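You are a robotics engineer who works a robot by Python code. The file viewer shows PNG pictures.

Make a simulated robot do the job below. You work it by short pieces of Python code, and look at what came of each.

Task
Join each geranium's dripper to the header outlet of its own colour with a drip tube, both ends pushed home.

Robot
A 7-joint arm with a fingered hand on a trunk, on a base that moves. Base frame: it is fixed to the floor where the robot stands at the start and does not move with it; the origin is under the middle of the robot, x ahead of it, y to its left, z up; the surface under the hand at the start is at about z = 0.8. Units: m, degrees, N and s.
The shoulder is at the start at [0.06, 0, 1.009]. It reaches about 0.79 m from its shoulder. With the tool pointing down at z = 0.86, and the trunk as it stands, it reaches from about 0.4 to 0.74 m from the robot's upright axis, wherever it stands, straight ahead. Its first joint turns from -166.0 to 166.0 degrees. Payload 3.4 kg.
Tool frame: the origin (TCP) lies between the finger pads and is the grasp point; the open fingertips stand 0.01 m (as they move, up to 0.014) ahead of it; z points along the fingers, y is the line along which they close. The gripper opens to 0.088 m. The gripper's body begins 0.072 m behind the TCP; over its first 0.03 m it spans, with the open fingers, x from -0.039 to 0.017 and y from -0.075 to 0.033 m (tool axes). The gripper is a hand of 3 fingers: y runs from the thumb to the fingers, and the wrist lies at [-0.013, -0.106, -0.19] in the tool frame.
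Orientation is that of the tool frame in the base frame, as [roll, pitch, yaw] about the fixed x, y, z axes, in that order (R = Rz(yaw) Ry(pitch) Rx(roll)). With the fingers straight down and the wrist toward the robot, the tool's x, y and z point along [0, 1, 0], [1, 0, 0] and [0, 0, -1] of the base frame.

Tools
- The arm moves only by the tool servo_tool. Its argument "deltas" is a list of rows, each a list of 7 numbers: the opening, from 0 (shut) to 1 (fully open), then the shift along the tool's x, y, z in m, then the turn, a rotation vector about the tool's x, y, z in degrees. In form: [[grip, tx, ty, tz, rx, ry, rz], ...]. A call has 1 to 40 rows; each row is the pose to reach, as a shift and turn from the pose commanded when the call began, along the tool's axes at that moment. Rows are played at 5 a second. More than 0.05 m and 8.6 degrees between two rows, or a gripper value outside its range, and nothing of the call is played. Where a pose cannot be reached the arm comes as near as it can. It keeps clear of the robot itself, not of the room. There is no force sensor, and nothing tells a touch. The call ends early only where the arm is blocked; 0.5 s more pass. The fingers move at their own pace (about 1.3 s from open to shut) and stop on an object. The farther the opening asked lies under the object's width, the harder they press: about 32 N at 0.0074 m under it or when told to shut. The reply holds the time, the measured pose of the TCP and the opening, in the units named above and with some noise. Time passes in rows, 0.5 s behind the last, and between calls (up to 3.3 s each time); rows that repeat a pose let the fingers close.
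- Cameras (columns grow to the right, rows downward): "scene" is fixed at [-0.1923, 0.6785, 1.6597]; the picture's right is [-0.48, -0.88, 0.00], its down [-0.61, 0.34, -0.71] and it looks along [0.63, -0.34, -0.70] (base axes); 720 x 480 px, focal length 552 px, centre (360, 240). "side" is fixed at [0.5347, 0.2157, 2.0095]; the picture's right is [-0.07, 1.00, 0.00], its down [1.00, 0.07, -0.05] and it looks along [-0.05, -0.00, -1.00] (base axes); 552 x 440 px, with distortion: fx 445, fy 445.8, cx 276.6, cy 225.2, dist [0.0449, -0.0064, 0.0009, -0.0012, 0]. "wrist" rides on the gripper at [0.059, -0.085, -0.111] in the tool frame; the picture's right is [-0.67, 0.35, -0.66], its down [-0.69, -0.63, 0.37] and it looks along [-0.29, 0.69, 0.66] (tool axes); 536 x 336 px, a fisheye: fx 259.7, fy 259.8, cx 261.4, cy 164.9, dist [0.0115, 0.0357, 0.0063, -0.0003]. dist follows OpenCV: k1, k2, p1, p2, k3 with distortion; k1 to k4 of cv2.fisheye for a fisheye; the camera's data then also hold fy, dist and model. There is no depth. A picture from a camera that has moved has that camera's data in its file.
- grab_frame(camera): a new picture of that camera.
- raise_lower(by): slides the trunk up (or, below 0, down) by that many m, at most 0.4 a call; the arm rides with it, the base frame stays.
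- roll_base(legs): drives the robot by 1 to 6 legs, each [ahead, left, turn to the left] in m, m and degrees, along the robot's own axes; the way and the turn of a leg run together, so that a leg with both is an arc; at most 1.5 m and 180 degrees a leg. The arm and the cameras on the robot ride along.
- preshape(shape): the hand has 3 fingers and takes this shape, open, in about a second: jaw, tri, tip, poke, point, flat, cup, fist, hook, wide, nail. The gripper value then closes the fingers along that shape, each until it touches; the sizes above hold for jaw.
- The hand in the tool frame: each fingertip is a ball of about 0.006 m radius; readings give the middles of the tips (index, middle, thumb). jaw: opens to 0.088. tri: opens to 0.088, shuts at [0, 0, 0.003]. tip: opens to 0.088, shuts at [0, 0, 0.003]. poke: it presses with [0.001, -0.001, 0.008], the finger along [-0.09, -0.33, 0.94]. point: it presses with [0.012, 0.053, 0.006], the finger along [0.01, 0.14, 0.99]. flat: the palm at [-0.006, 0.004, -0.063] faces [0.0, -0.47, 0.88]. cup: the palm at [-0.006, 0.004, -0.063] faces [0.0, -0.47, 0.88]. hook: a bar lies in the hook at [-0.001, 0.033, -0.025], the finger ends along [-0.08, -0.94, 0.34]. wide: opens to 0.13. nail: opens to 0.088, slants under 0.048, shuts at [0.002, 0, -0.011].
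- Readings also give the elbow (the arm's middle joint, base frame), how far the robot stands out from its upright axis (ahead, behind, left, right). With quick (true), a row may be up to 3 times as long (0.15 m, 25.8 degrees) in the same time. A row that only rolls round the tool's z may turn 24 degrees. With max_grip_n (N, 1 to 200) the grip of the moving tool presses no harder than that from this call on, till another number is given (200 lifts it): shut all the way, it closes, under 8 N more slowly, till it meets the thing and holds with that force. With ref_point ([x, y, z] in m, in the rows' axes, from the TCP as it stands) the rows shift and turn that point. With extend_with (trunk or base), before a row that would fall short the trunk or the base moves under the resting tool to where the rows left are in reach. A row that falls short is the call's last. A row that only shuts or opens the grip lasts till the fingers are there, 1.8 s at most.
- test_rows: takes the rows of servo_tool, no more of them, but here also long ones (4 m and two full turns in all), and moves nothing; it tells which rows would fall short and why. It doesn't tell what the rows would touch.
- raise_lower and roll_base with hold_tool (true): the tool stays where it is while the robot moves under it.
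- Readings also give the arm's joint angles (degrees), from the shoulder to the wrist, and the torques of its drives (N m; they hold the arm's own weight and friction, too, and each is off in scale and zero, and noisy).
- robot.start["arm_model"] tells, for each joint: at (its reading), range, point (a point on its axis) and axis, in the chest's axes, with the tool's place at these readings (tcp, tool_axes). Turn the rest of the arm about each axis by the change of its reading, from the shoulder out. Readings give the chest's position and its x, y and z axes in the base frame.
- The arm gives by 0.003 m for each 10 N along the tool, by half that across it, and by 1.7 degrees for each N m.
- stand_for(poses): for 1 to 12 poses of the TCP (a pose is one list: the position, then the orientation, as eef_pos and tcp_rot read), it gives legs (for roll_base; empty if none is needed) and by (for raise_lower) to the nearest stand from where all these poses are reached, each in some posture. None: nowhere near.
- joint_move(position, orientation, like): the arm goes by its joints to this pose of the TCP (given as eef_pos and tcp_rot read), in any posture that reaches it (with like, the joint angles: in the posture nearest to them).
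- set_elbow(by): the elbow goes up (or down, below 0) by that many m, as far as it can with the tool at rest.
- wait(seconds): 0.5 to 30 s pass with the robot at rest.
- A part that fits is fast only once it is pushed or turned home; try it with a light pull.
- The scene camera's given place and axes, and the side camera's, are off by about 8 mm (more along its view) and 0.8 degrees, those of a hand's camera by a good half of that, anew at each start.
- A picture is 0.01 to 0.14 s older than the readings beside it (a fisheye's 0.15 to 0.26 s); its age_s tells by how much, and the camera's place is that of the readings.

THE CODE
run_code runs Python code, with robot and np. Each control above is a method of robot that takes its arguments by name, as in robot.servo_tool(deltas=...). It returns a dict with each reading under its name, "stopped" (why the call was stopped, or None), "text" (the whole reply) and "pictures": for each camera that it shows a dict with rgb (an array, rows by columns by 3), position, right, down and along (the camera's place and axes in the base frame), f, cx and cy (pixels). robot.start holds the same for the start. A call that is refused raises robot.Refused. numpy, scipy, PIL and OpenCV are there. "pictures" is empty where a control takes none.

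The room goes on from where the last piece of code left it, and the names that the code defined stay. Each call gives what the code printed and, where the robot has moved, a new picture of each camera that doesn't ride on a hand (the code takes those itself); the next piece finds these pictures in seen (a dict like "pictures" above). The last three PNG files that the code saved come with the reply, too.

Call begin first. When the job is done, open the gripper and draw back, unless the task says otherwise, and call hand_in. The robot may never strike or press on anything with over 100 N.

Request:
begin()

```text
The code runs in /workdir/runs/start0.
t: 0.0
eef_pos: [0.4684, -0.1893, 1.1182]
tcp_rot: [179.9, 0.0, 90.0]
width: 0.0877
shape: jaw
fingertips: [[0.0048, 0.0498, 0.0035], [-0.0087, 0.0497, 0.0035], [0.0005, -0.0494, 0.0009]]
joint angles: [21.0, 4.5, -13.8, 84.1, 24.0, 61.7, -40.3]
joint torques: [0.15, -7.01, -0.02, -5.58, 0.3, -0.32, -0.03]
elbow: [0.1044, -0.0289, 1.2653]
trunk travel left (down, up): [-0.482, 0.108]
robot x, y, heading: [-0.0014, -0.0003, -0.1]
stands out: [0.531, 0.245, 0.237, 0.253]
chest position: [-0.0001, 0.0007, 1.0092]
chest axes: [[1.0, 0.0, 0.0004], [0.0, 1.0, -0.0003], [-0.0004, 0.0003, 1.0]]
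at 0 s; pictures: scene, side
```

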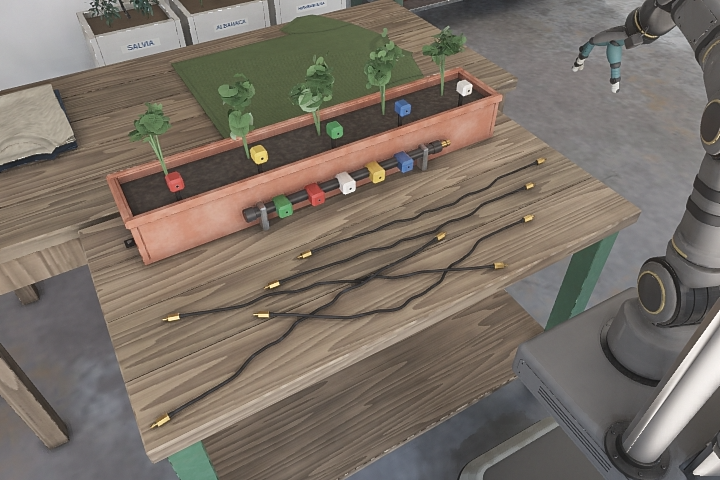

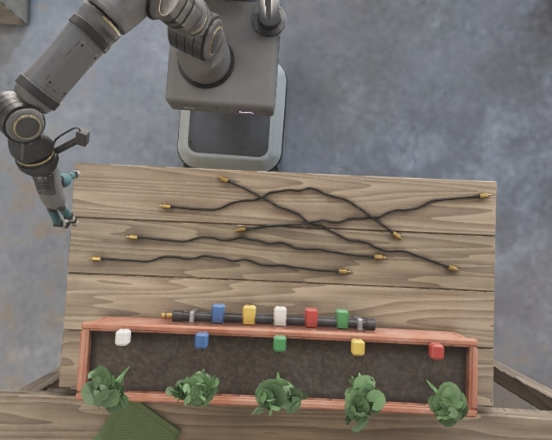

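```python
import os, json
from PIL import Image
print(os.getcwd())
s=robot.start
for k,v in s.items():
    if k=='pictures':
        for c,p in v.items():
            print(c,{a:(b if a!='rgb' else b.shape) for a,b in p.items()})
    else: print(k,v)
def save(img,name,scale=1,box=None):
    im=Image.fromarray(np.asarray(img).astype(np.uint8))
    if box: im=im.crop(box)
    if scale!=1: im=im.resize((int(im.width*scale),int(im.height*scale)),Image.LANCZOS)
    im.save(name)
save(s['pictures']['scene']['rgb'],'a.png',3,(110,50,560,290))
save(s['pictures']['side']['rgb'],'b.png',3,(50,150,510,440))
w=robot.grab_frame(camera='wrist')
print({a:(b if a!='rgb' else b.shape) for a,b in w['pictures']['wrist'].items()})
print(w['text'])
save(w['pictures']['wrist']['rgb'],'c.png',2)
```

```text
/workdir/runs/start0
stopped None
text t: 0.0
eef_pos: [0.4684, -0.1893, 1.1182]
tcp_rot: [179.9, 0.0, 90.0]
width: 0.0877
shape: jaw
fingertips: [[0.0048, 0.0498, 0.0035], [-0.0087, 0.0497, 0.0035], [0.0005, -0.0494, 0.0009]]
joint angles: [21.0, 4.5, -13.8, 84.1, 24.0, 61.7, -40.3]
joint torques: [0.15, -7.01, -0.02, -5.58, 0.3, -0.32, -0.03]
elbow: [0.1044, -0.0289, 1.2653]
trunk travel left (down, up): [-0.482, 0.108]
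robot x, y, heading: [-0.0014, -0.0003, -0.1]
stands out: [0.531, 0.245, 0.237, 0.253]
chest position: [-0.0001, 0.0007, 1.0092]
chest axes: [[1.0, 0.0, 0.0004], [0.0, 1.0, -0.0003], [-0.0004, 0.0003, 1.0]]
t 0.0
eef_pos [0.4684, -0.1893, 1.1182]
tcp_rot [179.9, 0.0, 90.0]
width 0.0877
shape jaw
fingertips [[0.0048, 0.0498, 0.0035], [-0.0087, 0.0497, 0.0035], [0.0005, -0.0494, 0.0009]]
joint angles [21.0, 4.5, -13.8, 84.1, 24.0, 61.7, -40.3]
joint torques [0.15, -7.01, -0.02, -5.58, 0.3, -0.32, -0.03]
elbow [0.1044, -0.0289, 1.2653]
trunk travel left (down, up) [-0.482, 0.108]
robot x, y, heading [-0.0014, -0.0003, -0.1]
stands out [0.531, 0.245, 0.237, 0.253]
chest position [-0.0001, 0.0007, 1.0092]
chest axes [[1.0, 0.0, 0.0004], [0.0, 1.0, -0.0003], [-0.0004, 0.0003, 1.0]]
scene {'position': array([-0.1923,  0.6785,  1.6597]), 'right': array([-0.4824, -0.876 ,  0.    ]), 'down': array([-0.613 ,  0.3375, -0.7144]), 'along': array([ 0.6258, -0.3446, -0.6997]), 'f': 551.5, 'cx': 360.0, 'cy': 240.0, 'age_s': 0.053, 'rgb': (480, 720, 3)}
wrist {'position': array([ 0.3831, -0.1316,  1.229 ]), 'right': array([ 0.3477, -0.6704,  0.6555]), 'down': array([-0.6287, -0.6854, -0.3675]), 'along': array([ 0.6956, -0.2844, -0.6598]), 'f': 259.7, 'cx': 261.4, 'cy': 164.9, 'fy': 259.8, 'dist': array([ 0.0115,  0.0357,  0.0063, -0.0003]), 'model': 'fisheye', 'age_s': 0.259, 'rgb': (336, 536, 3)}
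side {'position': array([0.5347, 0.2157, 2.0095]), 'right': array([-0.0689,  0.9976,  0.    ]), 'down': array([ 0.9965,  0.0689, -0.0474]), 'along': array([-0.0473, -0.0033, -0.9989]), 'f': 445.0, 'cx': 276.6, 'cy': 225.2, 'fy': 445.8, 'dist': array([ 0.0449, -0.0064,  0.0009, -0.0012,  0.    ]), 'model': 'radial', 'age_s': 0.094, 'rgb': (440, 552, 3)}
arm_model {'at': [21.04, 4.53, -13.79, 84.12, 24.0, 61.73, -40.33], 'range': [[-164.0, 164.0], [-84.0, 118.0], [-147.0, 147.0], [2.0, 147.0], [-164.0, 164.0], [-115.0, 115.0], [-172.0, 172.0]], 'point': [[0.0604, -0.0002, -0.1532], [0.0604, -0.0003, 0.0003], [0.0662, -0.0025, 0.0782], [0.1077, -0.0272, 0.2572], [0.189, -0.0829, 0.294], [0.3625, -0.2032, 0.2993], [0.4046, -0.2032, 0.2434]], 'axis': [[-0.0004, 0.0003, -1.0], [0.359, 0.9333, 0.0001], [0.0741, -0.0286, 0.9968], [0.5704, 0.8211, -0.0188], [0.8213, -0.5699, 0.0253], [0.517, 0.7623, 0.3894], [0.6014, 0.0002, -0.7989]], 'slides': [False, False, False, False, False, False, False], 'tcp': [0.4683, -0.1905, 0.1095], 'tool_axes': [[0.0, 1.0, 0.0002], [1.0, 0.0, -0.0005], [-0.0005, 0.0002, -1.0]]}
{'position': array([ 0.3831, -0.1316,  1.229 ]), 'right': array([ 0.3477, -0.6704,  0.6555]), 'down': array([-0.6287, -0.6854, -0.3675]), 'along': array([ 0.6956, -0.2844, -0.6598]), 'f': 259.7, 'cx': 261.4, 'cy': 164.9, 'fy': 259.8, 'dist': array([ 0.0115,  0.0357,  0.0063, -0.0003]), 'model': 'fisheye', 'age_s': 0.259, 'rgb': (336, 536, 3)}
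taken
at 0 s; pictures: a.png, b.png, c.png
```

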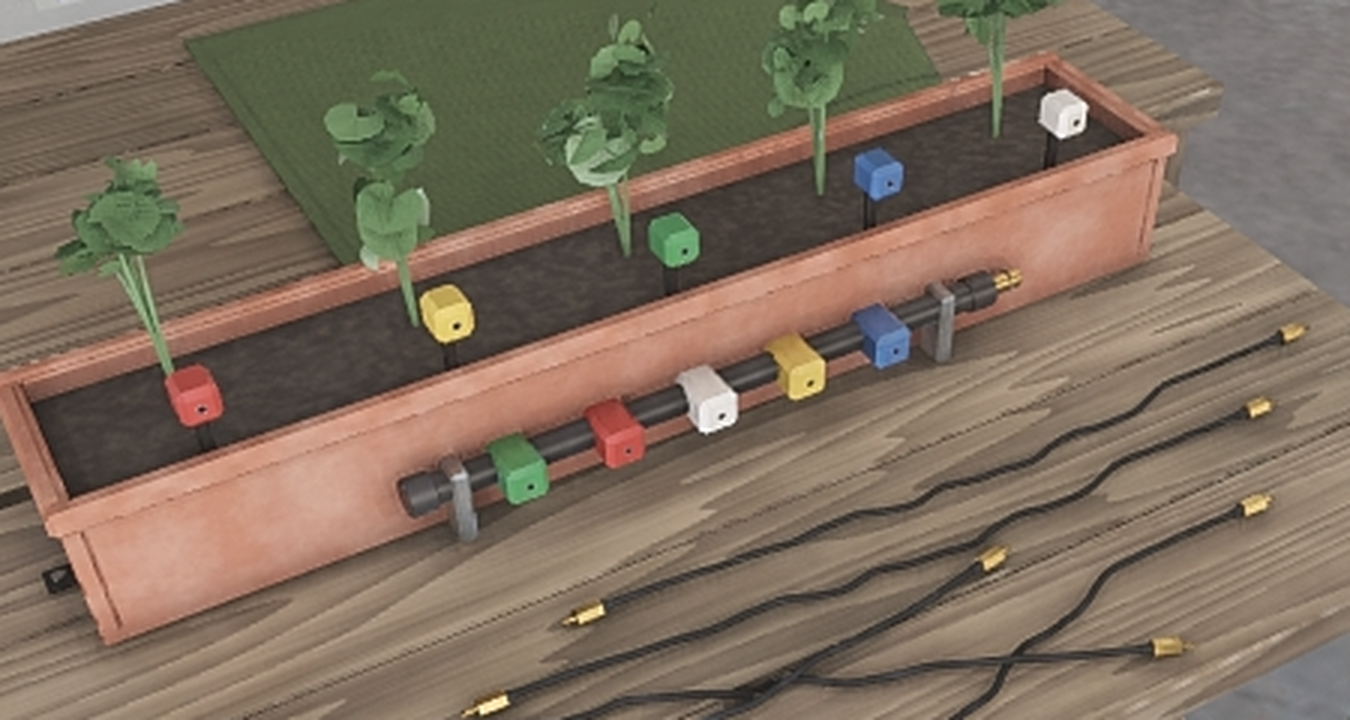

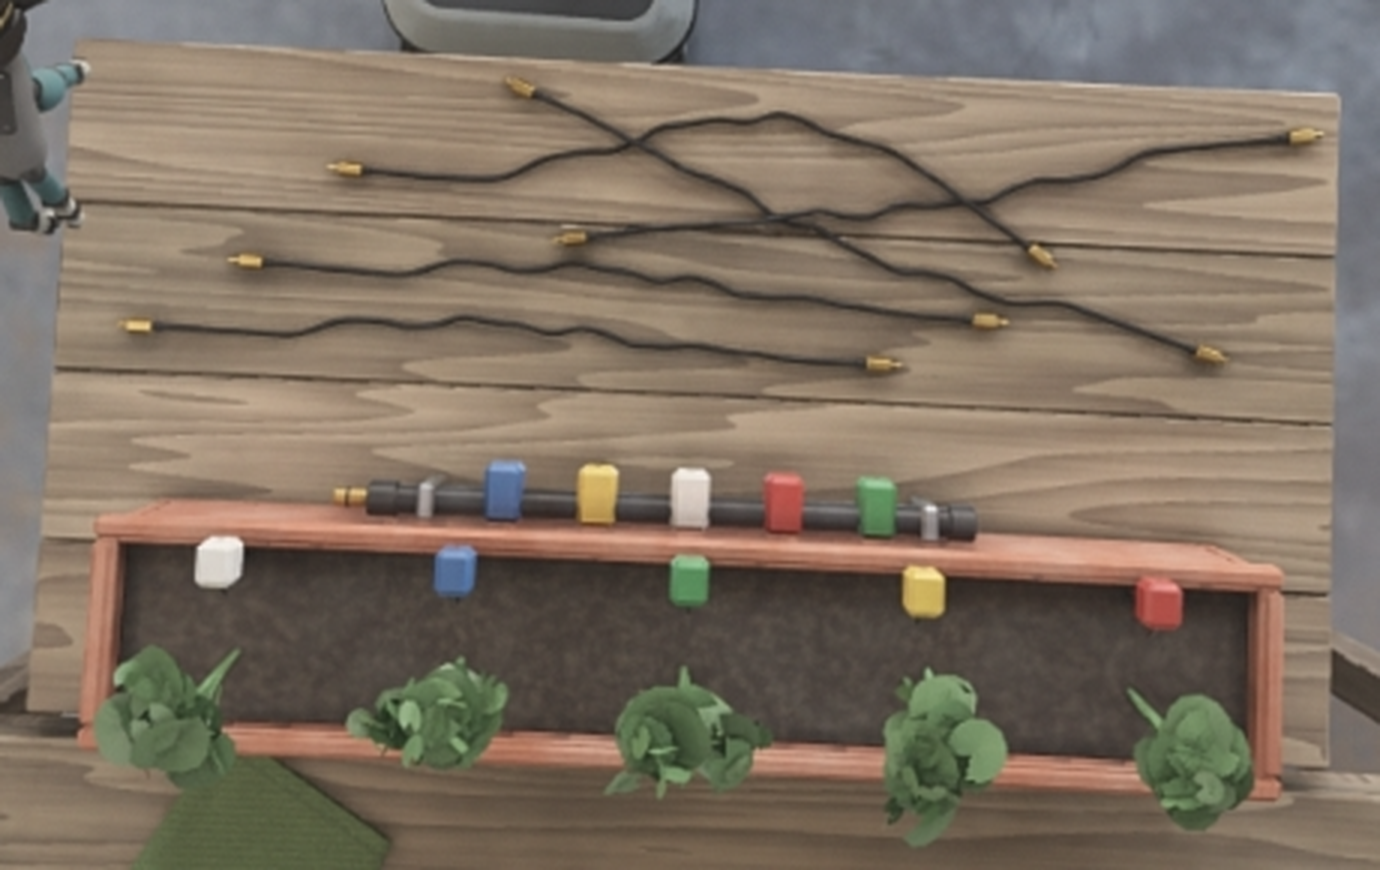

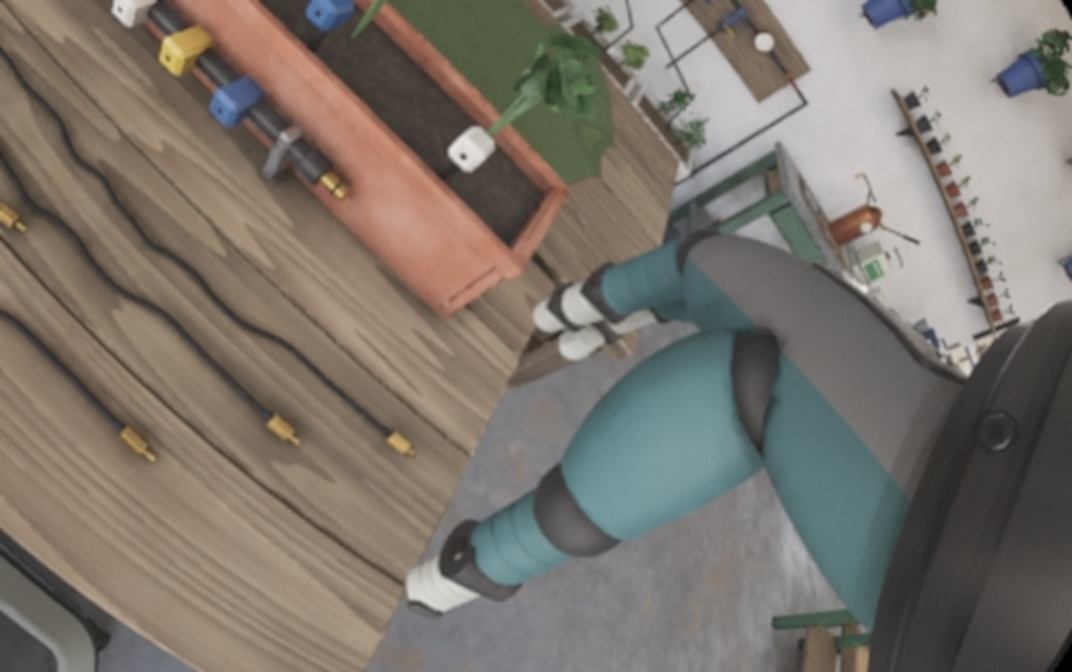

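```python
import time, cv2
from scipy.spatial.transform import Rotation as Rot
from scipy.optimize import least_squares
np.set_printoptions(precision=4,suppress=True,linewidth=160)
def camR(c):
    R=np.array([c['right'],c['down'],c['along']]).T
    u,_,vt=np.linalg.svd(R); return u@vt
def proj_c(c,Pc):
    Pc=np.atleast_2d(Pc); m=c.get('model'); fx=c['f']; fy=c.get('fy',fx)
    if m=='fisheye':
        r=np.hypot(Pc[:,0],Pc[:,1])+1e-12; th=np.arctan2(r,Pc[:,2]); k=c['dist']
        td=th*(1+k[0]*th**2+k[1]*th**4+k[2]*th**6+k[3]*th**8)
        x=td*Pc[:,0]/r; y=td*Pc[:,1]/r
    else:
        x=Pc[:,0]/Pc[:,2]; y=Pc[:,1]/Pc[:,2]
        if m=='radial':
            k1,k2,p1,p2,k3=c['dist']; r2=x*x+y*y; f=1+k1*r2+k2*r2**2+k3*r2**3
            x,y=x*f+2*p1*x*y+p2*(r2+2*x*x), y*f+p1*(r2+2*y*y)+2*p2*x*y
    return np.c_[fx*x+c['cx'],fy*y+c['cy']]
def proj(c,P):
    P=np.asarray(P,float); o=proj_c(c,(np.atleast_2d(P)-c['position'])@camR(c))
    return o[0] if P.ndim==1 else o
def ray_c(c,uv):
    uv=np.atleast_2d(np.asarray(uv,float)); m=c.get('model'); fx=c['f']; fy=c.get('fy',fx)
    x=(uv[:,0]-c['cx'])/fx; y=(uv[:,1]-c['cy'])/fy
    if m=='fisheye':
        td=np.hypot(x,y)+1e-12; th=td.copy(); k=c['dist']
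        for _ in range(12):
            f=th*(1+k[0]*th**2+k[1]*th**4+k[2]*th**6+k[3]*th**8)-td
            th-=f/(1+3*k[0]*th**2+5*k[1]*th**4+7*k[2]*th**6+9*k[3]*th**8)
        d=np.c_[np.sin(th)*x/td,np.sin(th)*y/td,np.cos(th)]
    else:
        if m=='radial':
            k1,k2,p1,p2,k3=c['dist']; x0,y0=x.copy(),y.copy()
            for _ in range(12):
                r2=x*x+y*y; f=1+k1*r2+k2*r2**2+k3*r2**3
                x,y=(x0-2*p1*x*y-p2*(r2+2*x*x))/f,(y0-p1*(r2+2*y*y)-2*p2*x*y)/f
        d=np.c_[x,y,np.ones_like(x)]; d/=np.linalg.norm(d,axis=1)[:,None]
    return d
def ray(c,uv):
    d=ray_c(c,uv)@camR(c).T
    return d[0] if np.ndim(uv)==1 else d
def onz(c,uv,z):
    d=ray(c,uv); return c['position']+d*(z-c['position'][2])/d[2]
def tri(obs):
    A=np.zeros((3,3)); b=np.zeros(3)
    for c,uv in obs:
        d=ray(c,uv); M=np.eye(3)-np.outer(d,d); A+=M; b+=M@c['position']
    P=np.linalg.solve(A,b); return P,[np.round(proj(c,P)-uv,1) for c,uv in obs]
sc=s['pictures']['scene']; sd=s['pictures']['side']; wr=s['pictures']['wrist']
A_=lambda u,v:(110+(u+.5)/3-.5,50+(v+.5)/3-.5); B_=lambda u,v:(50+(u+.5)/3-.5,150+(v+.5)/3-.5); C_=lambda u,v:((u+.5)/2-.5,(v+.5)/2-.5)
for n,a,b in [('Hg',(530,487),(877,478)),('Hr',(628,451),(784,474)),('Hw',(721,416),(691,469)),('Hy',(810,382),(599,465)),('Hb',(896,349),(506,462)),
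   ('Dr',(201,409),(1158,580)),('Dy',(456,325),(924,568)),('Dg',(684,251),(690,558)),('Db',(889,184),(457,547)),('Dw',(1076,122),(221,538)),
   ('A1',(1293,333),(138,325)),('A2',(588,613),(880,363)),('B1',(1258,408),(248,261)),('B2',(490,703),(987,321)),('C1',(1255,505),(347,168)),('D1',(1167,647),(522,87)),('E1',(993,559),(572,237))]:
    print(n,*tri([(sc,A_(*a)),(sd,B_(*b))]))
for n,b in [('C2',(1041,255)),('D2',(1210,353)),('E2',(1303,135)),('t1',(75,42)),('t2',(1340,95)),('t3',(1330,765)),('t4',(28,710))]: print(n,onz(sd,B_(*b),0.805))
print(tri([(sc,A_(1076,122)),(wr,C_(464,156))]),tri([(sc,A_(896,349)),(wr,C_(221,109))]),tri([(sc,A_(1293,333)),(wr,C_(398,442))]))
save(sc['rgb'],'a.png',4,(140,220,460,440))
```

```text
Hg [0.6794 0.3884 0.8614] [array([-2.5, -0.4]), array([-1.9, -1.2])]
Hr [0.6812 0.3089 0.8618] [array([-2.7, -0.3]), array([-2. , -1.4])]
Hw [0.6822 0.2298 0.8632] [array([-2.6, -0.2]), array([-1.9, -1.4])]
Hy [0.6836 0.1512 0.8653] [array([-2.8, -0.2]), array([-2. , -1.5])]
Hb [0.6856 0.072  0.8669] [array([-3. , -0.1]), array([-2.2, -1.8])]
Dr [0.726  0.5879 0.9786] [array([-1.9, -0.5]), array([-1.6, -0.8])]
Dy [0.7289 0.4097 0.9817] [array([-2.4, -0.5]), array([-1.9, -1.2])]
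Dg [0.7331 0.2315 0.9823] [array([-2.7, -0.3]), array([-2.2, -1.6])]
Db [0.7357 0.0545 0.9843] [array([-3. , -0.1]), array([-2.4, -1.8])]
Dw [ 0.7389 -0.1232  0.9866] [array([-3.4,  0.2]), array([-2.8, -2.2])]
A1 [ 0.5918 -0.2667  0.8215] [array([-3.9,  0.4]), array([-2.8, -2.4])]
A2 [0.5835 0.3909 0.8175] [array([-3.1, -0.4]), array([-2.1, -1.4])]
B1 [ 0.5298 -0.1757  0.8196] [array([-3.7,  0.3]), array([-2.5, -2.2])]
B2 [0.54   0.4837 0.8159] [array([-3.2, -0.4]), array([-2.2, -1.3])]
C1 [ 0.4414 -0.0954  0.8196] [array([-3.9,  0.2]), array([-2.4, -2.2])]
D1 [0.3584 0.0549 0.8186] [array([-3.9,  0.1]), array([-2.2, -2. ])]
E1 [0.4898 0.1093 0.818 ] [array([-3.5, -0.1]), array([-2.2, -1.8])]
C2 [0.4807 0.537  0.805 ]
D2 [0.5575 0.6915 0.805 ]
E2 [0.3568 0.7642 0.805 ]
t1 [ 0.3494 -0.3432  0.805 ]
t2 [0.3186 0.7951 0.805 ]
t3 [0.9066 0.8098 0.805 ]
t4 [ 0.9375 -0.3275  0.805 ]
(array([ 0.7203, -0.1182,  0.9958]), [array([0.1, 0.7]), array([ 0.8, -0.7])]) (array([0.6773, 0.0701, 0.8733]), [array([-0.4, -0.7]), array([-0.6,  0.8])]) (array([ 0.5739, -0.248 ,  0.8461]), [array([-2.5, -1.8]), array([-1.1,  4.3])])
at 0 s; pictures: a.png
```

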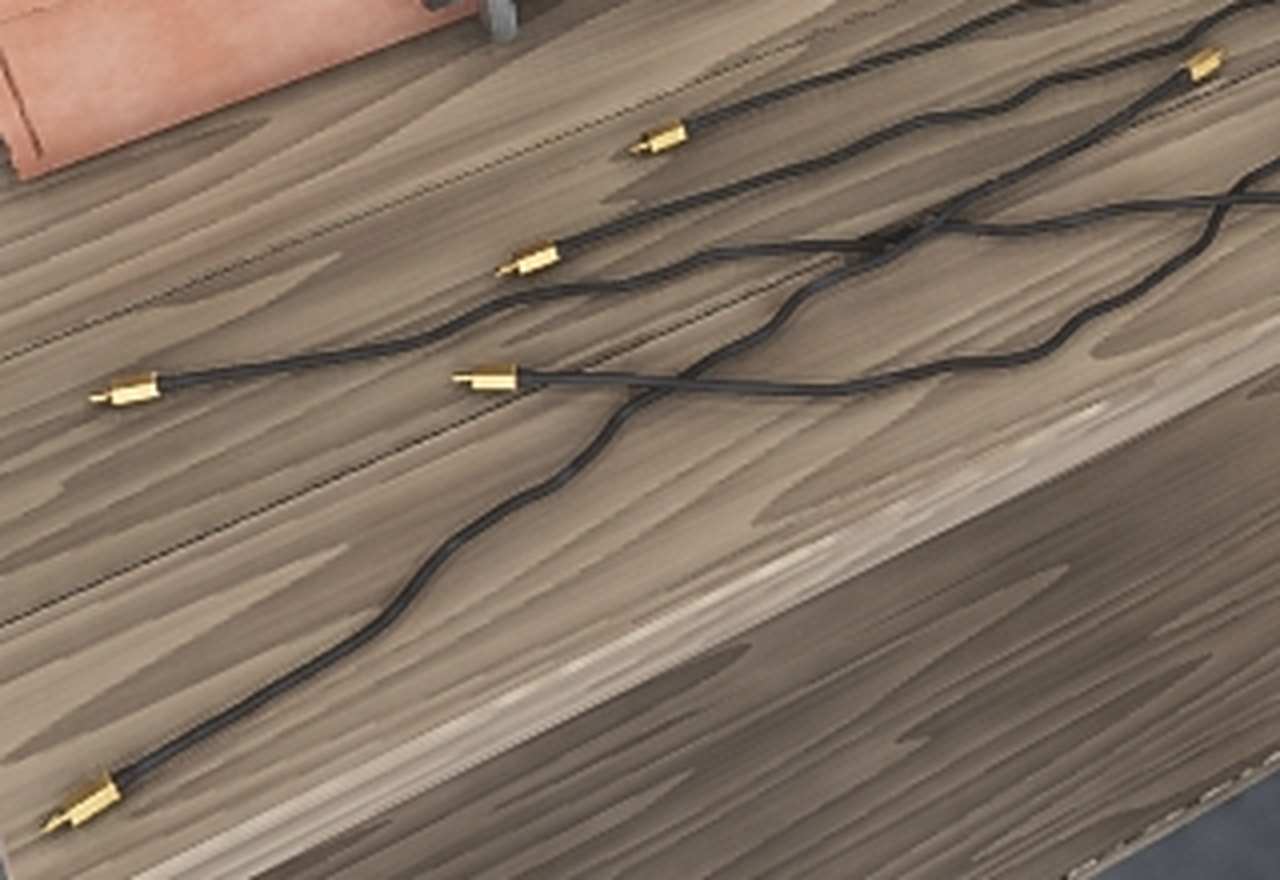

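```python
def rpy2R(r): return Rot.from_euler('xyz',r,degrees=True).as_matrix()
def R2rpy(R): return Rot.from_matrix(R).as_euler('xyz',degrees=True)
R0=np.array([[0,1,0],[1,0,0],[0,0,-1.]]).T
def Rz(a): return Rot.from_euler('z',a,degrees=True).as_matrix()
def Ry(a): return Rot.from_euler('y',a,degrees=True).as_matrix()
def Rx(a): return Rot.from_euler('x',a,degrees=True).as_matrix()
def RD(yaw): return Rz(yaw)@R0
am=s['arm_model']; QA=np.array(am['at']); QR=np.array(am['range']); AP=np.array(am['point']); AX=np.array(am['axis']); AX/=np.linalg.norm(AX,axis=1)[:,None]
def fk(q,full=False):
    R=np.eye(3); t=np.zeros(3); pts=[]
    for i in range(7):
        pts.append(R@AP[i]+t)
        Ri=Rot.from_rotvec(AX[i]*np.radians(q[i]-QA[i])).as_matrix()
        t=t+R@(AP[i]-Ri@AP[i]); R=R@Ri
    p=R@np.array(am['tcp'])+t; Rt=R@np.array(am['tool_axes']).T
    return (p,Rt,pts) if full else (p,Rt)
def ik(p,R,chest,q0,head=0):
    pl=Rz(-head)@(np.array(p)-chest); Rl=Rz(-head)@R
    def f(q):
        a,b=fk(q); return np.r_[(a-pl)*1000,Rot.from_matrix(Rl.T@b).as_rotvec()*200,(q-q0)*0.002]
    r=least_squares(f,np.clip(q0,QR[:,0]+3,QR[:,1]-3),bounds=(QR[:,0]+2,QR[:,1]-2)); return r.x,np.linalg.norm(r.fun[:6])
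class S: pass
S.last=s; S.p=np.array(s['eef_pos']); S.R=RD(0); S.g=1.0
def rows_to(p,R,g,p0,R0_,pa,Ra,step=0.03,ang=7):
    rv=Rot.from_matrix(Ra.T@R).as_rotvec(); n=max(1,int(np.ceil(max(np.linalg.norm(p-pa)/step,np.degrees(np.linalg.norm(rv))/ang)-1e-9)))
    out=[]
    for i in range(1,n+1):
        f=i/n; pi=pa+(p-pa)*f; Ri=Ra@Rot.from_rotvec(rv*f).as_matrix(); out.append((pi,Ri,g))
    return out
def enc(L,p0,R0_): return [[float(g)]+list(map(float,R0_.T@(p-p0)))+list(map(float,np.degrees(Rot.from_matrix(R0_.T@R).as_rotvec()))) for p,R,g in L]
def test(way):
    L=[(np.array(p,float),R,S.g) for p,R in way]
    return robot.test_rows(deltas=enc(L,S.p,S.R))['text']
chest=np.array(s['chest position'])
for nm,p,yaw in [('hdr',[.66,.23,.86],90),('hdr',[.66,.23,.86],-90),('hdr',[.66,.07,.86],90),('hdr',[.66,.07,.86],-90),('drp',[.71,.05,.98],90),('drp',[.71,.05,.98],-90),('drp',[.71,-.12,.98],-90),('A1',[.58,-.26,.81],0),('look',[.55,0,.95],90),('far',[.5,.1,.81],180),('far',[.5,.3,.81],180)]:
    q,e=ik(p,RD(yaw),chest,QA); print(nm,p,yaw,np.round(q),round(e,1)); print('   ',test([(p,RD(yaw))]))
for i in range(3):
    w=robot.grab_frame(camera='wrist'); print(w.keys(),w['pictures']['wrist']['position'],w['pictures']['wrist']['along'])
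```

```text
hdr [0.66, 0.23, 0.86] 90 [-14.  79. -21.  14.  58.  75. -85.] 34.4
    would fall short: row 1 (row 1: the arm is stretched; short by 0.067 m and 11.0 degrees; no clear posture reaches the last pose from here; it does with the base 0.1 m ahead and 0.0 to the left; it does with the tool turned by [0.0, -30.0, 0.0] degrees about the base axes; with extend_with the robot looks for a place from which the rows are in reach)
fingertips at the last pose, as now bent (base frame): [[0.654, 0.278, 0.858], [0.668, 0.279, 0.857], [0.659, 0.179, 0.859]]
hdr [0.66, 0.23, 0.86] -90 [-36.  82. -54.  14.  19.  90. 112.] 69.5
    would fall short: row 1 (row 1: the arm is stretched; short by 0.109 m and 18.0 degrees; no clear posture reaches the last pose from here; it does with the base 0.2 m ahead and 0.0 to the left; with extend_with the robot looks for a place from which the rows are in reach)
fingertips at the last pose, as now bent (base frame): [[0.664, 0.18, 0.858], [0.65, 0.179, 0.857], [0.659, 0.279, 0.859]]
hdr [0.66, 0.07, 0.86] 90 [  0.  79. -24.  14.  61.  87. -97.] 26.9
    would fall short: row 1 (row 1: the arm is stretched; short by 0.052 m and 11.0 degrees; no clear posture reaches the last pose from here; it does with the base 0.1 m ahead and 0.0 to the left; it does with the tool turned by [0.0, -30.0, 0.0] degrees about the base axes; with extend_with the robot looks for a place from which the rows are in reach)
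fingertips at the last pose, as now bent (base frame): [[0.654, 0.118, 0.858], [0.668, 0.119, 0.857], [0.659, 0.019, 0.859]]
hdr [0.66, 0.07, 0.86] -90 [-23.  82. -56.  14.  19.  92. 100.] 26.3
    would fall short: row 1 (row 1: the arm is stretched; short by 0.038 m and 8.0 degrees; no clear posture reaches the last pose from here; it does with the base 0.1 m ahead and 0.0 to the left; it does with the tool turned by [21.0, -21.0, 0.0] degrees about the base axes; with extend_with the robot looks for a place from which the rows are in reach)
fingertips at the last pose, as now bent (base frame): [[0.664, 0.02, 0.858], [0.65, 0.019, 0.857], [0.659, 0.119, 0.859]]
drp [0.71, 0.05, 0.98] 90 [  2.  69. -25.  14.  62.  86. -93.] 74.3
    would fall short: row 1 (row 1: the arm is stretched; short by 0.127 m and 31.0 degrees; no clear posture reaches the last pose from here; it does with the base 0.2 m ahead and 0.0 to the left; with extend_with the robot looks for a place from which the rows are in reach)
fingertips at the last pose, as now bent (base frame): [[0.704, 0.098, 0.978], [0.718, 0.099, 0.977], [0.709, -0.001, 0.979]]
drp [0.71, 0.05, 0.98] -90 [-19.  70. -39.  14.  -0.  89.  94.] 68.1
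    would fall short: row 1 (row 1: the arm is stretched; short by 0.095 m and 23.0 degrees; no clear posture reaches the last pose from here; it does with the base 0.2 m ahead and 0.0 to the left; with extend_with the robot looks for a place from which the rows are in reach)
fingertips at the last pose, as now bent (base frame): [[0.714, 0.0, 0.978], [0.7, -0.001, 0.977], [0.709, 0.099, 0.979]]
drp [0.71, -0.12, 0.98] -90 [ -5.  72. -58.  14.  19.  83.  80.] 55.5
    would fall short: row 1 (row 1: the arm is stretched; short by 0.071 m and 21.0 degrees; no clear posture reaches the last pose from here; it does with the base 0.2 m ahead and 0.0 to the left; with extend_with the robot looks for a place from which the rows are in reach)
fingertips at the last pose, as now bent (base frame): [[0.714, -0.17, 0.978], [0.7, -0.171, 0.977], [0.709, -0.071, 0.979]]
A1 [0.58, -0.26, 0.81] 0 [ 35.  50.   3.  75.  39.  29. -64.] 0.0
    every row is in reach
fingertips at the last pose, as now bent (base frame): [[0.628, -0.256, 0.808], [0.629, -0.27, 0.807], [0.529, -0.261, 0.809]]
look [0.55, 0, 0.95] 90 [  18.   44.   11.   60.   29.   85. -104.] 0.0
    every row is in reach
fingertips at the last pose, as now bent (base frame): [[0.544, 0.048, 0.948], [0.558, 0.049, 0.947], [0.549, -0.051, 0.949]]
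far [0.5, 0.1, 0.81] 180 [  -7.   68.   12.   43.   -2.  106. -165.] 0.0
    every row is in reach
fingertips at the last pose, as now bent (base frame): [[0.45, 0.094, 0.808], [0.449, 0.108, 0.807], [0.549, 0.099, 0.809]]
far [0.5, 0.3, 0.81] 180 [ -31.   82.   -9.   14.   27.  108. -149.] 37.8
    would fall short: row 1 (row 1: joint 6 at its end (1 is at the shoulder); short by 0.077 m and 24.0 degrees; no clear posture reaches the last pose from here; it does with the base 0.071 m ahead and 0.071 to the left; it does with the tool turned by [21.0, -21.0, 0.0] degrees about the base axes; with extend_with the robot looks for a place from which the rows are in reach)
fingertips at the last pose, as now bent (base frame): [[0.45, 0.294, 0.808], [0.449, 0.308, 0.807], [0.549, 0.299, 0.809]]
dict_keys(['stopped', 'text', 'taken', 'pictures']) [ 0.3831 -0.1316  1.229 ] [ 0.6956 -0.2844 -0.6598]
dict_keys(['stopped', 'text', 'taken', 'pictures']) [ 0.3831 -0.1316  1.229 ] [ 0.6956 -0.2844 -0.6598]
dict_keys(['stopped', 'text', 'taken', 'pictures']) [ 0.3831 -0.1316  1.229 ] [ 0.6956 -0.2844 -0.6598]
at 0 s; pictures: scene, side
```

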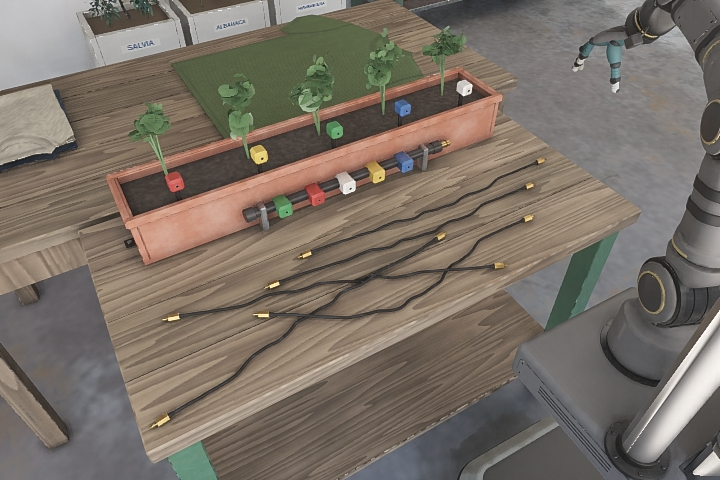

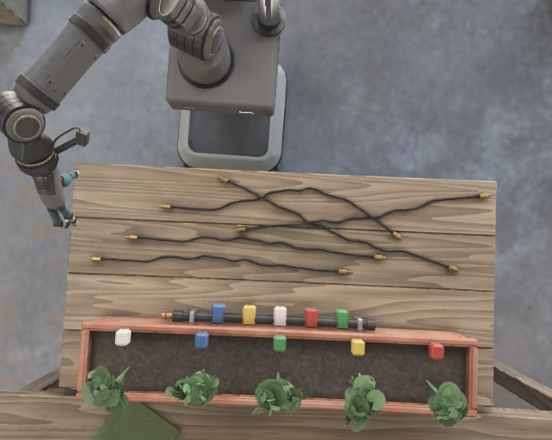

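```python
def meas(r=None):
    r=r or S.last; return np.array(r['eef_pos']),rpy2R(r['tcp_rot'])
def angd(A,B): return np.degrees(np.linalg.norm(Rot.from_matrix(A.T@B).as_rotvec()))
def brief(r):
    p,R=meas(r)
    print('t',r['t'],'p',p,'rpy',r['tcp_rot'],'err mm',np.round((p-S.p)*1000,1),'ang',round(angd(R,S.R),2),'w',r['width'],'q',np.round(r['joint angles']).astype(int).tolist(),'ch',r['chest position'],'stop',r['stopped'])
def path(way,step=0.03,ang=7,quiet=False,hold=0,**kw):
    L=[]; pa,Ra=S.p,S.R
    for w in way:
        p=np.array(w[0],float) if w[0] is not None else pa; R=w[1] if w[1] is not None else Ra
        g=w[2] if len(w)>2 and w[2] is not None else (L[-1][2] if L else S.g)
        L+=rows_to(p,R,g,None,None,pa,Ra,w[3] if len(w)>3 else step,ang); pa,Ra=p,R
    L+= [L[-1]]*hold
    while L:
        ch,L=L[:40],L[40:]
        r=robot.servo_tool(deltas=enc(ch,S.p,S.R),**kw); S.last=r
        S.p,S.R,S.g=ch[-1]
        p,R=meas(r)
        if r['stopped'] or np.linalg.norm(p-S.p)>0.008 or angd(R,S.R)>3:
            print('!!',r['text']); brief(r); S.p,S.R=p,R; raise RuntimeError('move short')
    if not quiet: brief(r)
    return r
def go(p=None,R=None,g=None,**kw): return path([(p,R,g)],**kw)
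SH=[]
def shot(cam='wrist',keep=True):
    c=dict(robot.grab_frame(camera=cam)['pictures'][cam]); c['cmd']=(S.p.copy(),S.R.copy()); c['meas']=meas(); c['q']=S.last['joint angles']; c['cam']=cam; c['chest']=S.last['chest position']; c['base']=S.last['robot x, y, heading']
    if keep: SH.append(c)
    return c
def mosaic(ims,name,cols=2,scale=1):
    ims=[np.asarray(i) for i in ims]; h=max(i.shape[0] for i in ims); w=max(i.shape[1] for i in ims); rws=(len(ims)+cols-1)//cols
    M=np.zeros((h*rws,w*cols,3),np.uint8)
    for k,i in enumerate(ims): M[k//cols*h:k//cols*h+i.shape[0],k%cols*w:k%cols*w+i.shape[1]]=i
    save(M,name,scale)
r=go([.47,-.15,1.0],RD(0),hold=2); print(r['text']); print(r['pictures'].keys()); shot()
r=go([.53,-.17,0.90],RD(0),hold=2); shot()
r=go([.53,-.17,0.85],RD(0),hold=2); shot()
mosaic([c['rgb'] for c in SH],'a.png',2,1.4)
save(SH[-1]['rgb'],'b.png',3,(60,100,460,336))
```

```text
t 2.4 p [ 0.4717 -0.151   1.0014] rpy [179.8, 0.0, 90.0] err mm [ 1.7 -1.   1.4] ang 0.2 w 0.0878 q [18, 2, -11, 108, 28, 39, -45] ch [-0.0001, 0.0007, 1.0092] stop None
t: 2.4
eef_pos: [0.4717, -0.151, 1.0014]
tcp_rot: [179.8, 0.0, 90.0]
width: 0.0878
shape: jaw
fingertips: [[0.0048, 0.0498, 0.0035], [-0.0087, 0.0497, 0.0035], [0.0005, -0.0494, 0.0009]]
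joint angles: [17.7, 2.1, -10.7, 108.4, 27.5, 39.2, -45.1]
joint torques: [0.23, -6.17, 0.01, -5.98, 0.3, -0.25, -0.03]
elbow: [0.1005, -0.0159, 1.2686]
joints allow a turn about the tool's z of: [150.0, -110.0]
trunk travel left (down, up): [-0.482, 0.108]
robot x, y, heading: [-0.0014, -0.0003, -0.1]
stands out: [0.535, 0.245, 0.237, 0.236]
chest position: [-0.0001, 0.0007, 1.0092]
chest axes: [[1.0, 0.0, 0.0004], [0.0, 1.0, -0.0003], [-0.0004, 0.0003, 1.0]]
dict_keys([])
t 3.7 p [ 0.529  -0.1696  0.8988] rpy [179.9, 0.0, 90.0] err mm [-1.   0.4 -1.2] ang 0.1 w 0.0878 q [21, 23, -6, 102, 41, 28, -59] ch [0.0, 0.0007, 1.0092] stop None
t 4.6 p [ 0.5317 -0.1682  0.851 ] rpy [179.9, 0.0, 90.0] err mm [1.7 1.8 1. ] ang 0.1 w 0.0878 q [26, 28, 0, 103, 49, 21, -68] ch [0.0001, 0.0006, 1.0092] stop None
at 5 s; pictures: scene, side, a.png, b.png
```

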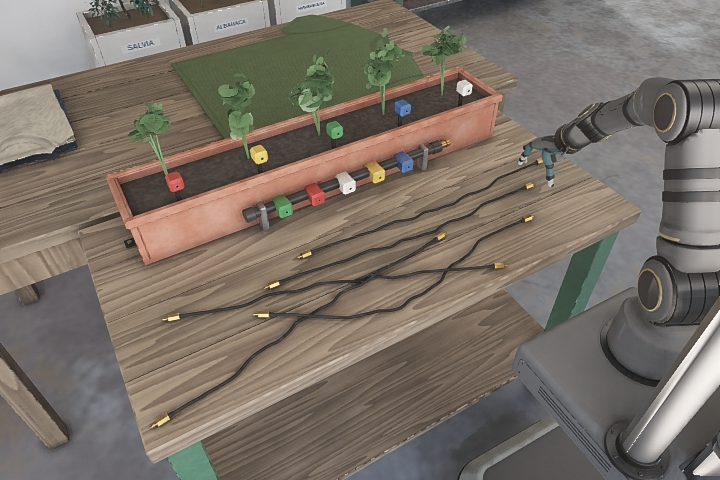

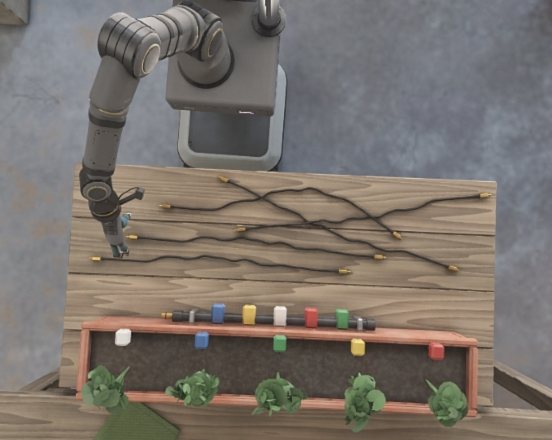

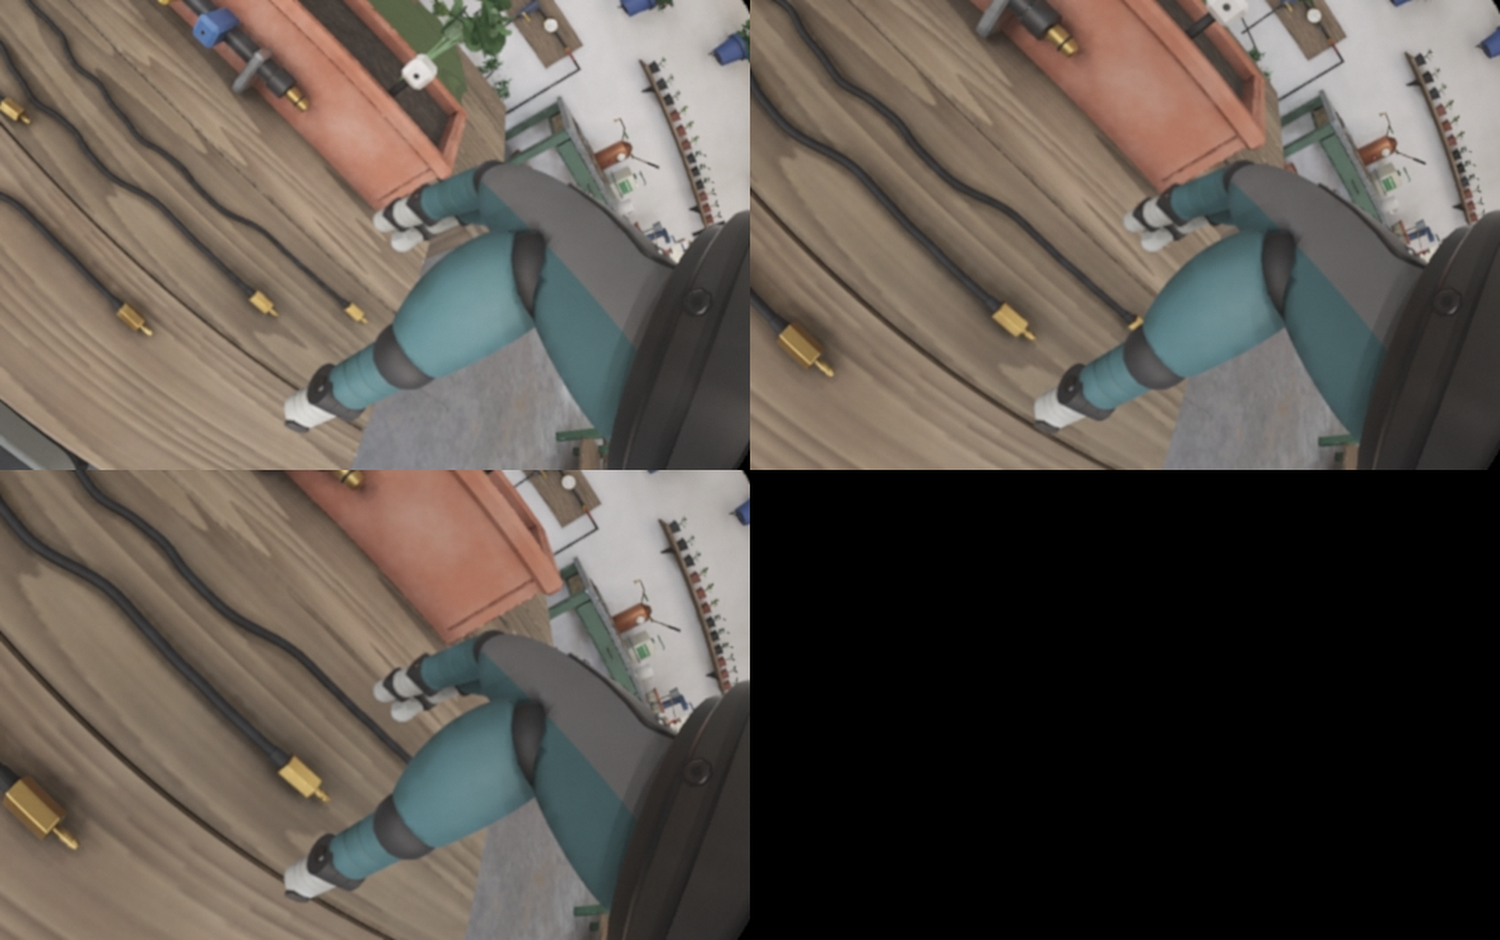

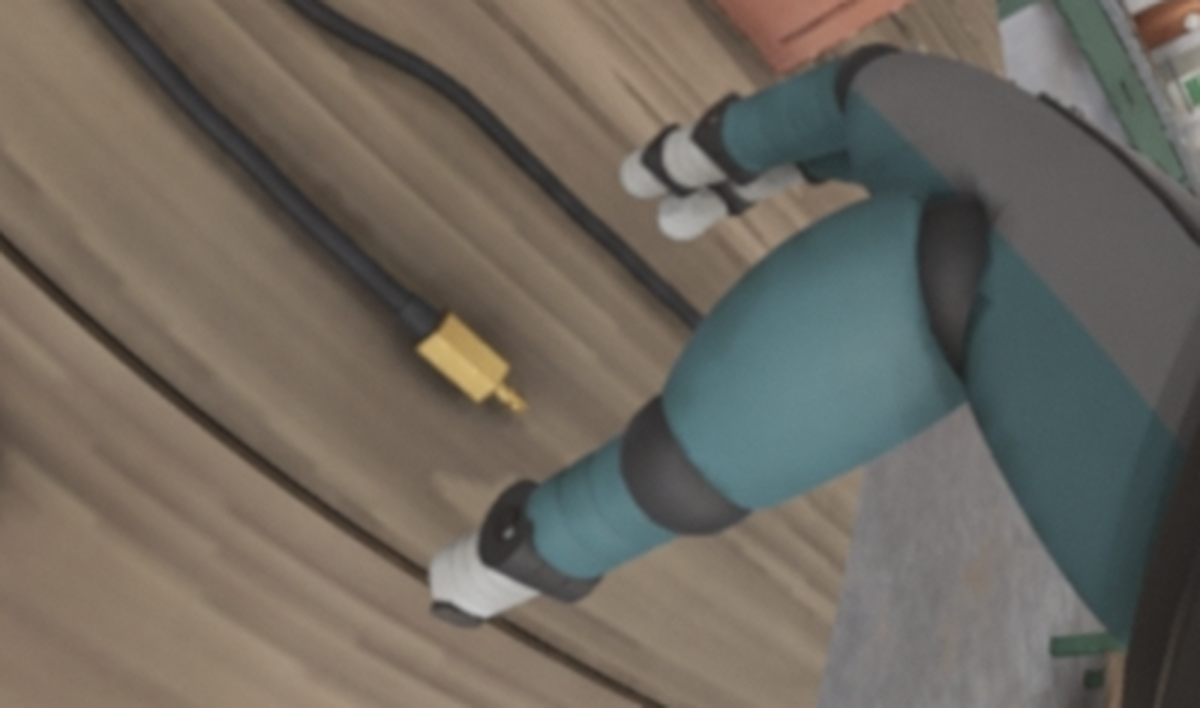

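```python
go([.52,-.12,.93],RD(0),g=0.15,hold=3); shot()
poses=[([.55,-.05,.92],RD(30)),([.56,0.0,.90],RD(60)),([.56,0.05,.88],RD(90)),([.55,0.05,.96],RD(90)),([.55,0.12,.93],Ry(-25)@RD(90)),([.6,0.10,.90],Ry(-25)@RD(70)),
 ([.6,0.05,1.0],Ry(-30)@RD(60)),([.58,0.15,1.0],Ry(-10)@RD(30)),([.58,0.2,.92],RD(0)),([.56,0.22,.90],RD(-30)),([.50,0.18,.92],RD(-60)),([.48,0.1,.92],RD(-90)),([.5,0.1,.98],Rx(15)@RD(-45)),([.5,0.05,.92],Ry(15)@RD(0))]
for p,R in poses:
    t=test([(p,R)])
    if not t.startswith('every'): print(p,t[:150]); continue
    go(p,R,hold=3); shot()
print(len(SH))
mosaic([c['rgb'] for c in SH[3:12]],'a.png',3,1)
mosaic([c['rgb'] for c in SH[12:]],'b.png',3,1)
save(SH[3]['rgb'],'c.png',4,(130,130,400,320))
```

```text
t 6.6 p [ 0.5189 -0.1208  0.9325] rpy [179.9, 0.0, 90.0] err mm [-1.1 -0.8  2.5] ang 0.1 w 0.0118 q [13, 14, -9, 107, 33, 27, -46] ch [0.0, 0.0007, 1.0092] stop None
t 8.3 p [ 0.5493 -0.0508  0.92  ] rpy [179.9, 0.1, 119.8] err mm [-0.7 -0.8  0. ] ang 0.24 w 0.0114 q [18, 23, 2, 97, 41, 40, -73] ch [0.0001, 0.0008, 1.0092] stop None
t 10.1 p [ 0.5607 -0.0016  0.901 ] rpy [179.9, 0.0, 150.1] err mm [ 0.7 -1.6  1. ] ang 0.14 w 0.0114 q [18, 35, 9, 82, 37, 56, -91] ch [0.0003, 0.0008, 1.0092] stop None
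t 11.7 p [0.5597 0.0488 0.8798] rpy [-179.8, 0.1, 179.9] err mm [-0.3 -1.2 -0.2] ang 0.25 w 0.0114 q [14, 48, 13, 65, 28, 73, -105] ch [0.0004, 0.0008, 1.0092] stop None
t 13.0 p [0.5498 0.0487 0.9589] rpy [-179.8, 0.1, 179.8] err mm [-0.2 -1.3 -1.1] ang 0.3 w 0.0114 q [14, 41, 14, 62, 28, 81, -99] ch [0.0003, 0.0008, 1.0092] stop None
t 14.5 p [0.5512 0.1197 0.9299] rpy [180.0, 25.1, 180.0] err mm [ 1.2 -0.3 -0.1] ang 0.1 w 0.0114 q [15, 25, 20, 97, 43, 44, -124] ch [0.0002, 0.001, 1.0093] stop None
t 16.0 p [0.6014 0.0964 0.9005] rpy [171.2, 23.4, 158.2] err mm [ 1.4 -3.6  0.5] ang 0.24 w 0.0114 q [18, 33, 21, 94, 54, 31, -123] ch [0.0003, 0.0009, 1.0093] stop None
t 17.4 p [0.6007 0.0489 0.9984] rpy [163.9, 25.7, 146.5] err mm [ 0.7 -1.1 -1.6] ang 0.19 w 0.0114 q [25, 20, 22, 96, 60, 35, -119] ch [0.0001, 0.0009, 1.0093] stop None
t 19.3 p [0.5821 0.1489 1.0011] rpy [171.2, 5.2, 119.4] err mm [ 2.1 -1.1  1.1] ang 0.33 w 0.0114 q [-11, 17, 1, 93, 21, 26, -35] ch [0.0001, 0.0011, 1.0093] stop None
t 21.0 p [0.581  0.1993 0.9188] rpy [180.0, 0.2, 89.9] err mm [ 1.  -0.7 -1.2] ang 0.22 w 0.0114 q [-44, 33, -27, 86, -2, 30, 27] ch [-0.0003, 0.0007, 1.0085] stop None
t 22.8 p [0.5597 0.2175 0.8996] rpy [180.0, 0.1, 60.1] err mm [-0.3 -2.5 -0.4] ang 0.14 w 0.0114 q [-61, 44, -43, 79, -5, 46, 65] ch [-0.0004, 0.0008, 1.0085] stop None
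t 24.5 p [0.4975 0.1803 0.9204] rpy [-179.9, -0.1, 30.0] err mm [-2.5  0.3  0.4] ang 0.14 w 0.0114 q [-72, 43, -54, 85, -4, 64, 89] ch [-0.0005, 0.0008, 1.0082] stop None
t 26.2 p [0.4805 0.1016 0.9208] rpy [179.7, 0.0, 0.0] err mm [0.5 1.6 0.8] ang 0.3 w 0.0114 q [-67, 45, -59, 85, 2, 78, 103] ch [-0.0004, 0.0008, 1.0082] stop None
t 28.3 p [0.4989 0.0986 0.9808] rpy [-169.6, -10.5, 44.0] err mm [-1.1 -1.4  0.8] ang 0.33 w 0.0114 q [-70, 14, -59, 103, -8, 48, 67] ch [-0.0006, 0.0005, 1.0082] stop None
t 30.4 p [0.4995 0.0503 0.9193] rpy [-165.2, -0.1, 90.3] err mm [-0.5  0.3 -0.7] ang 0.37 w 0.0114 q [-38, 18, -38, 104, 15, 40, -6] ch [-0.0004, 0.0004, 1.0082] stop None
18
at 30 s; pictures: scene, side, a.png, b.png, c.png
```

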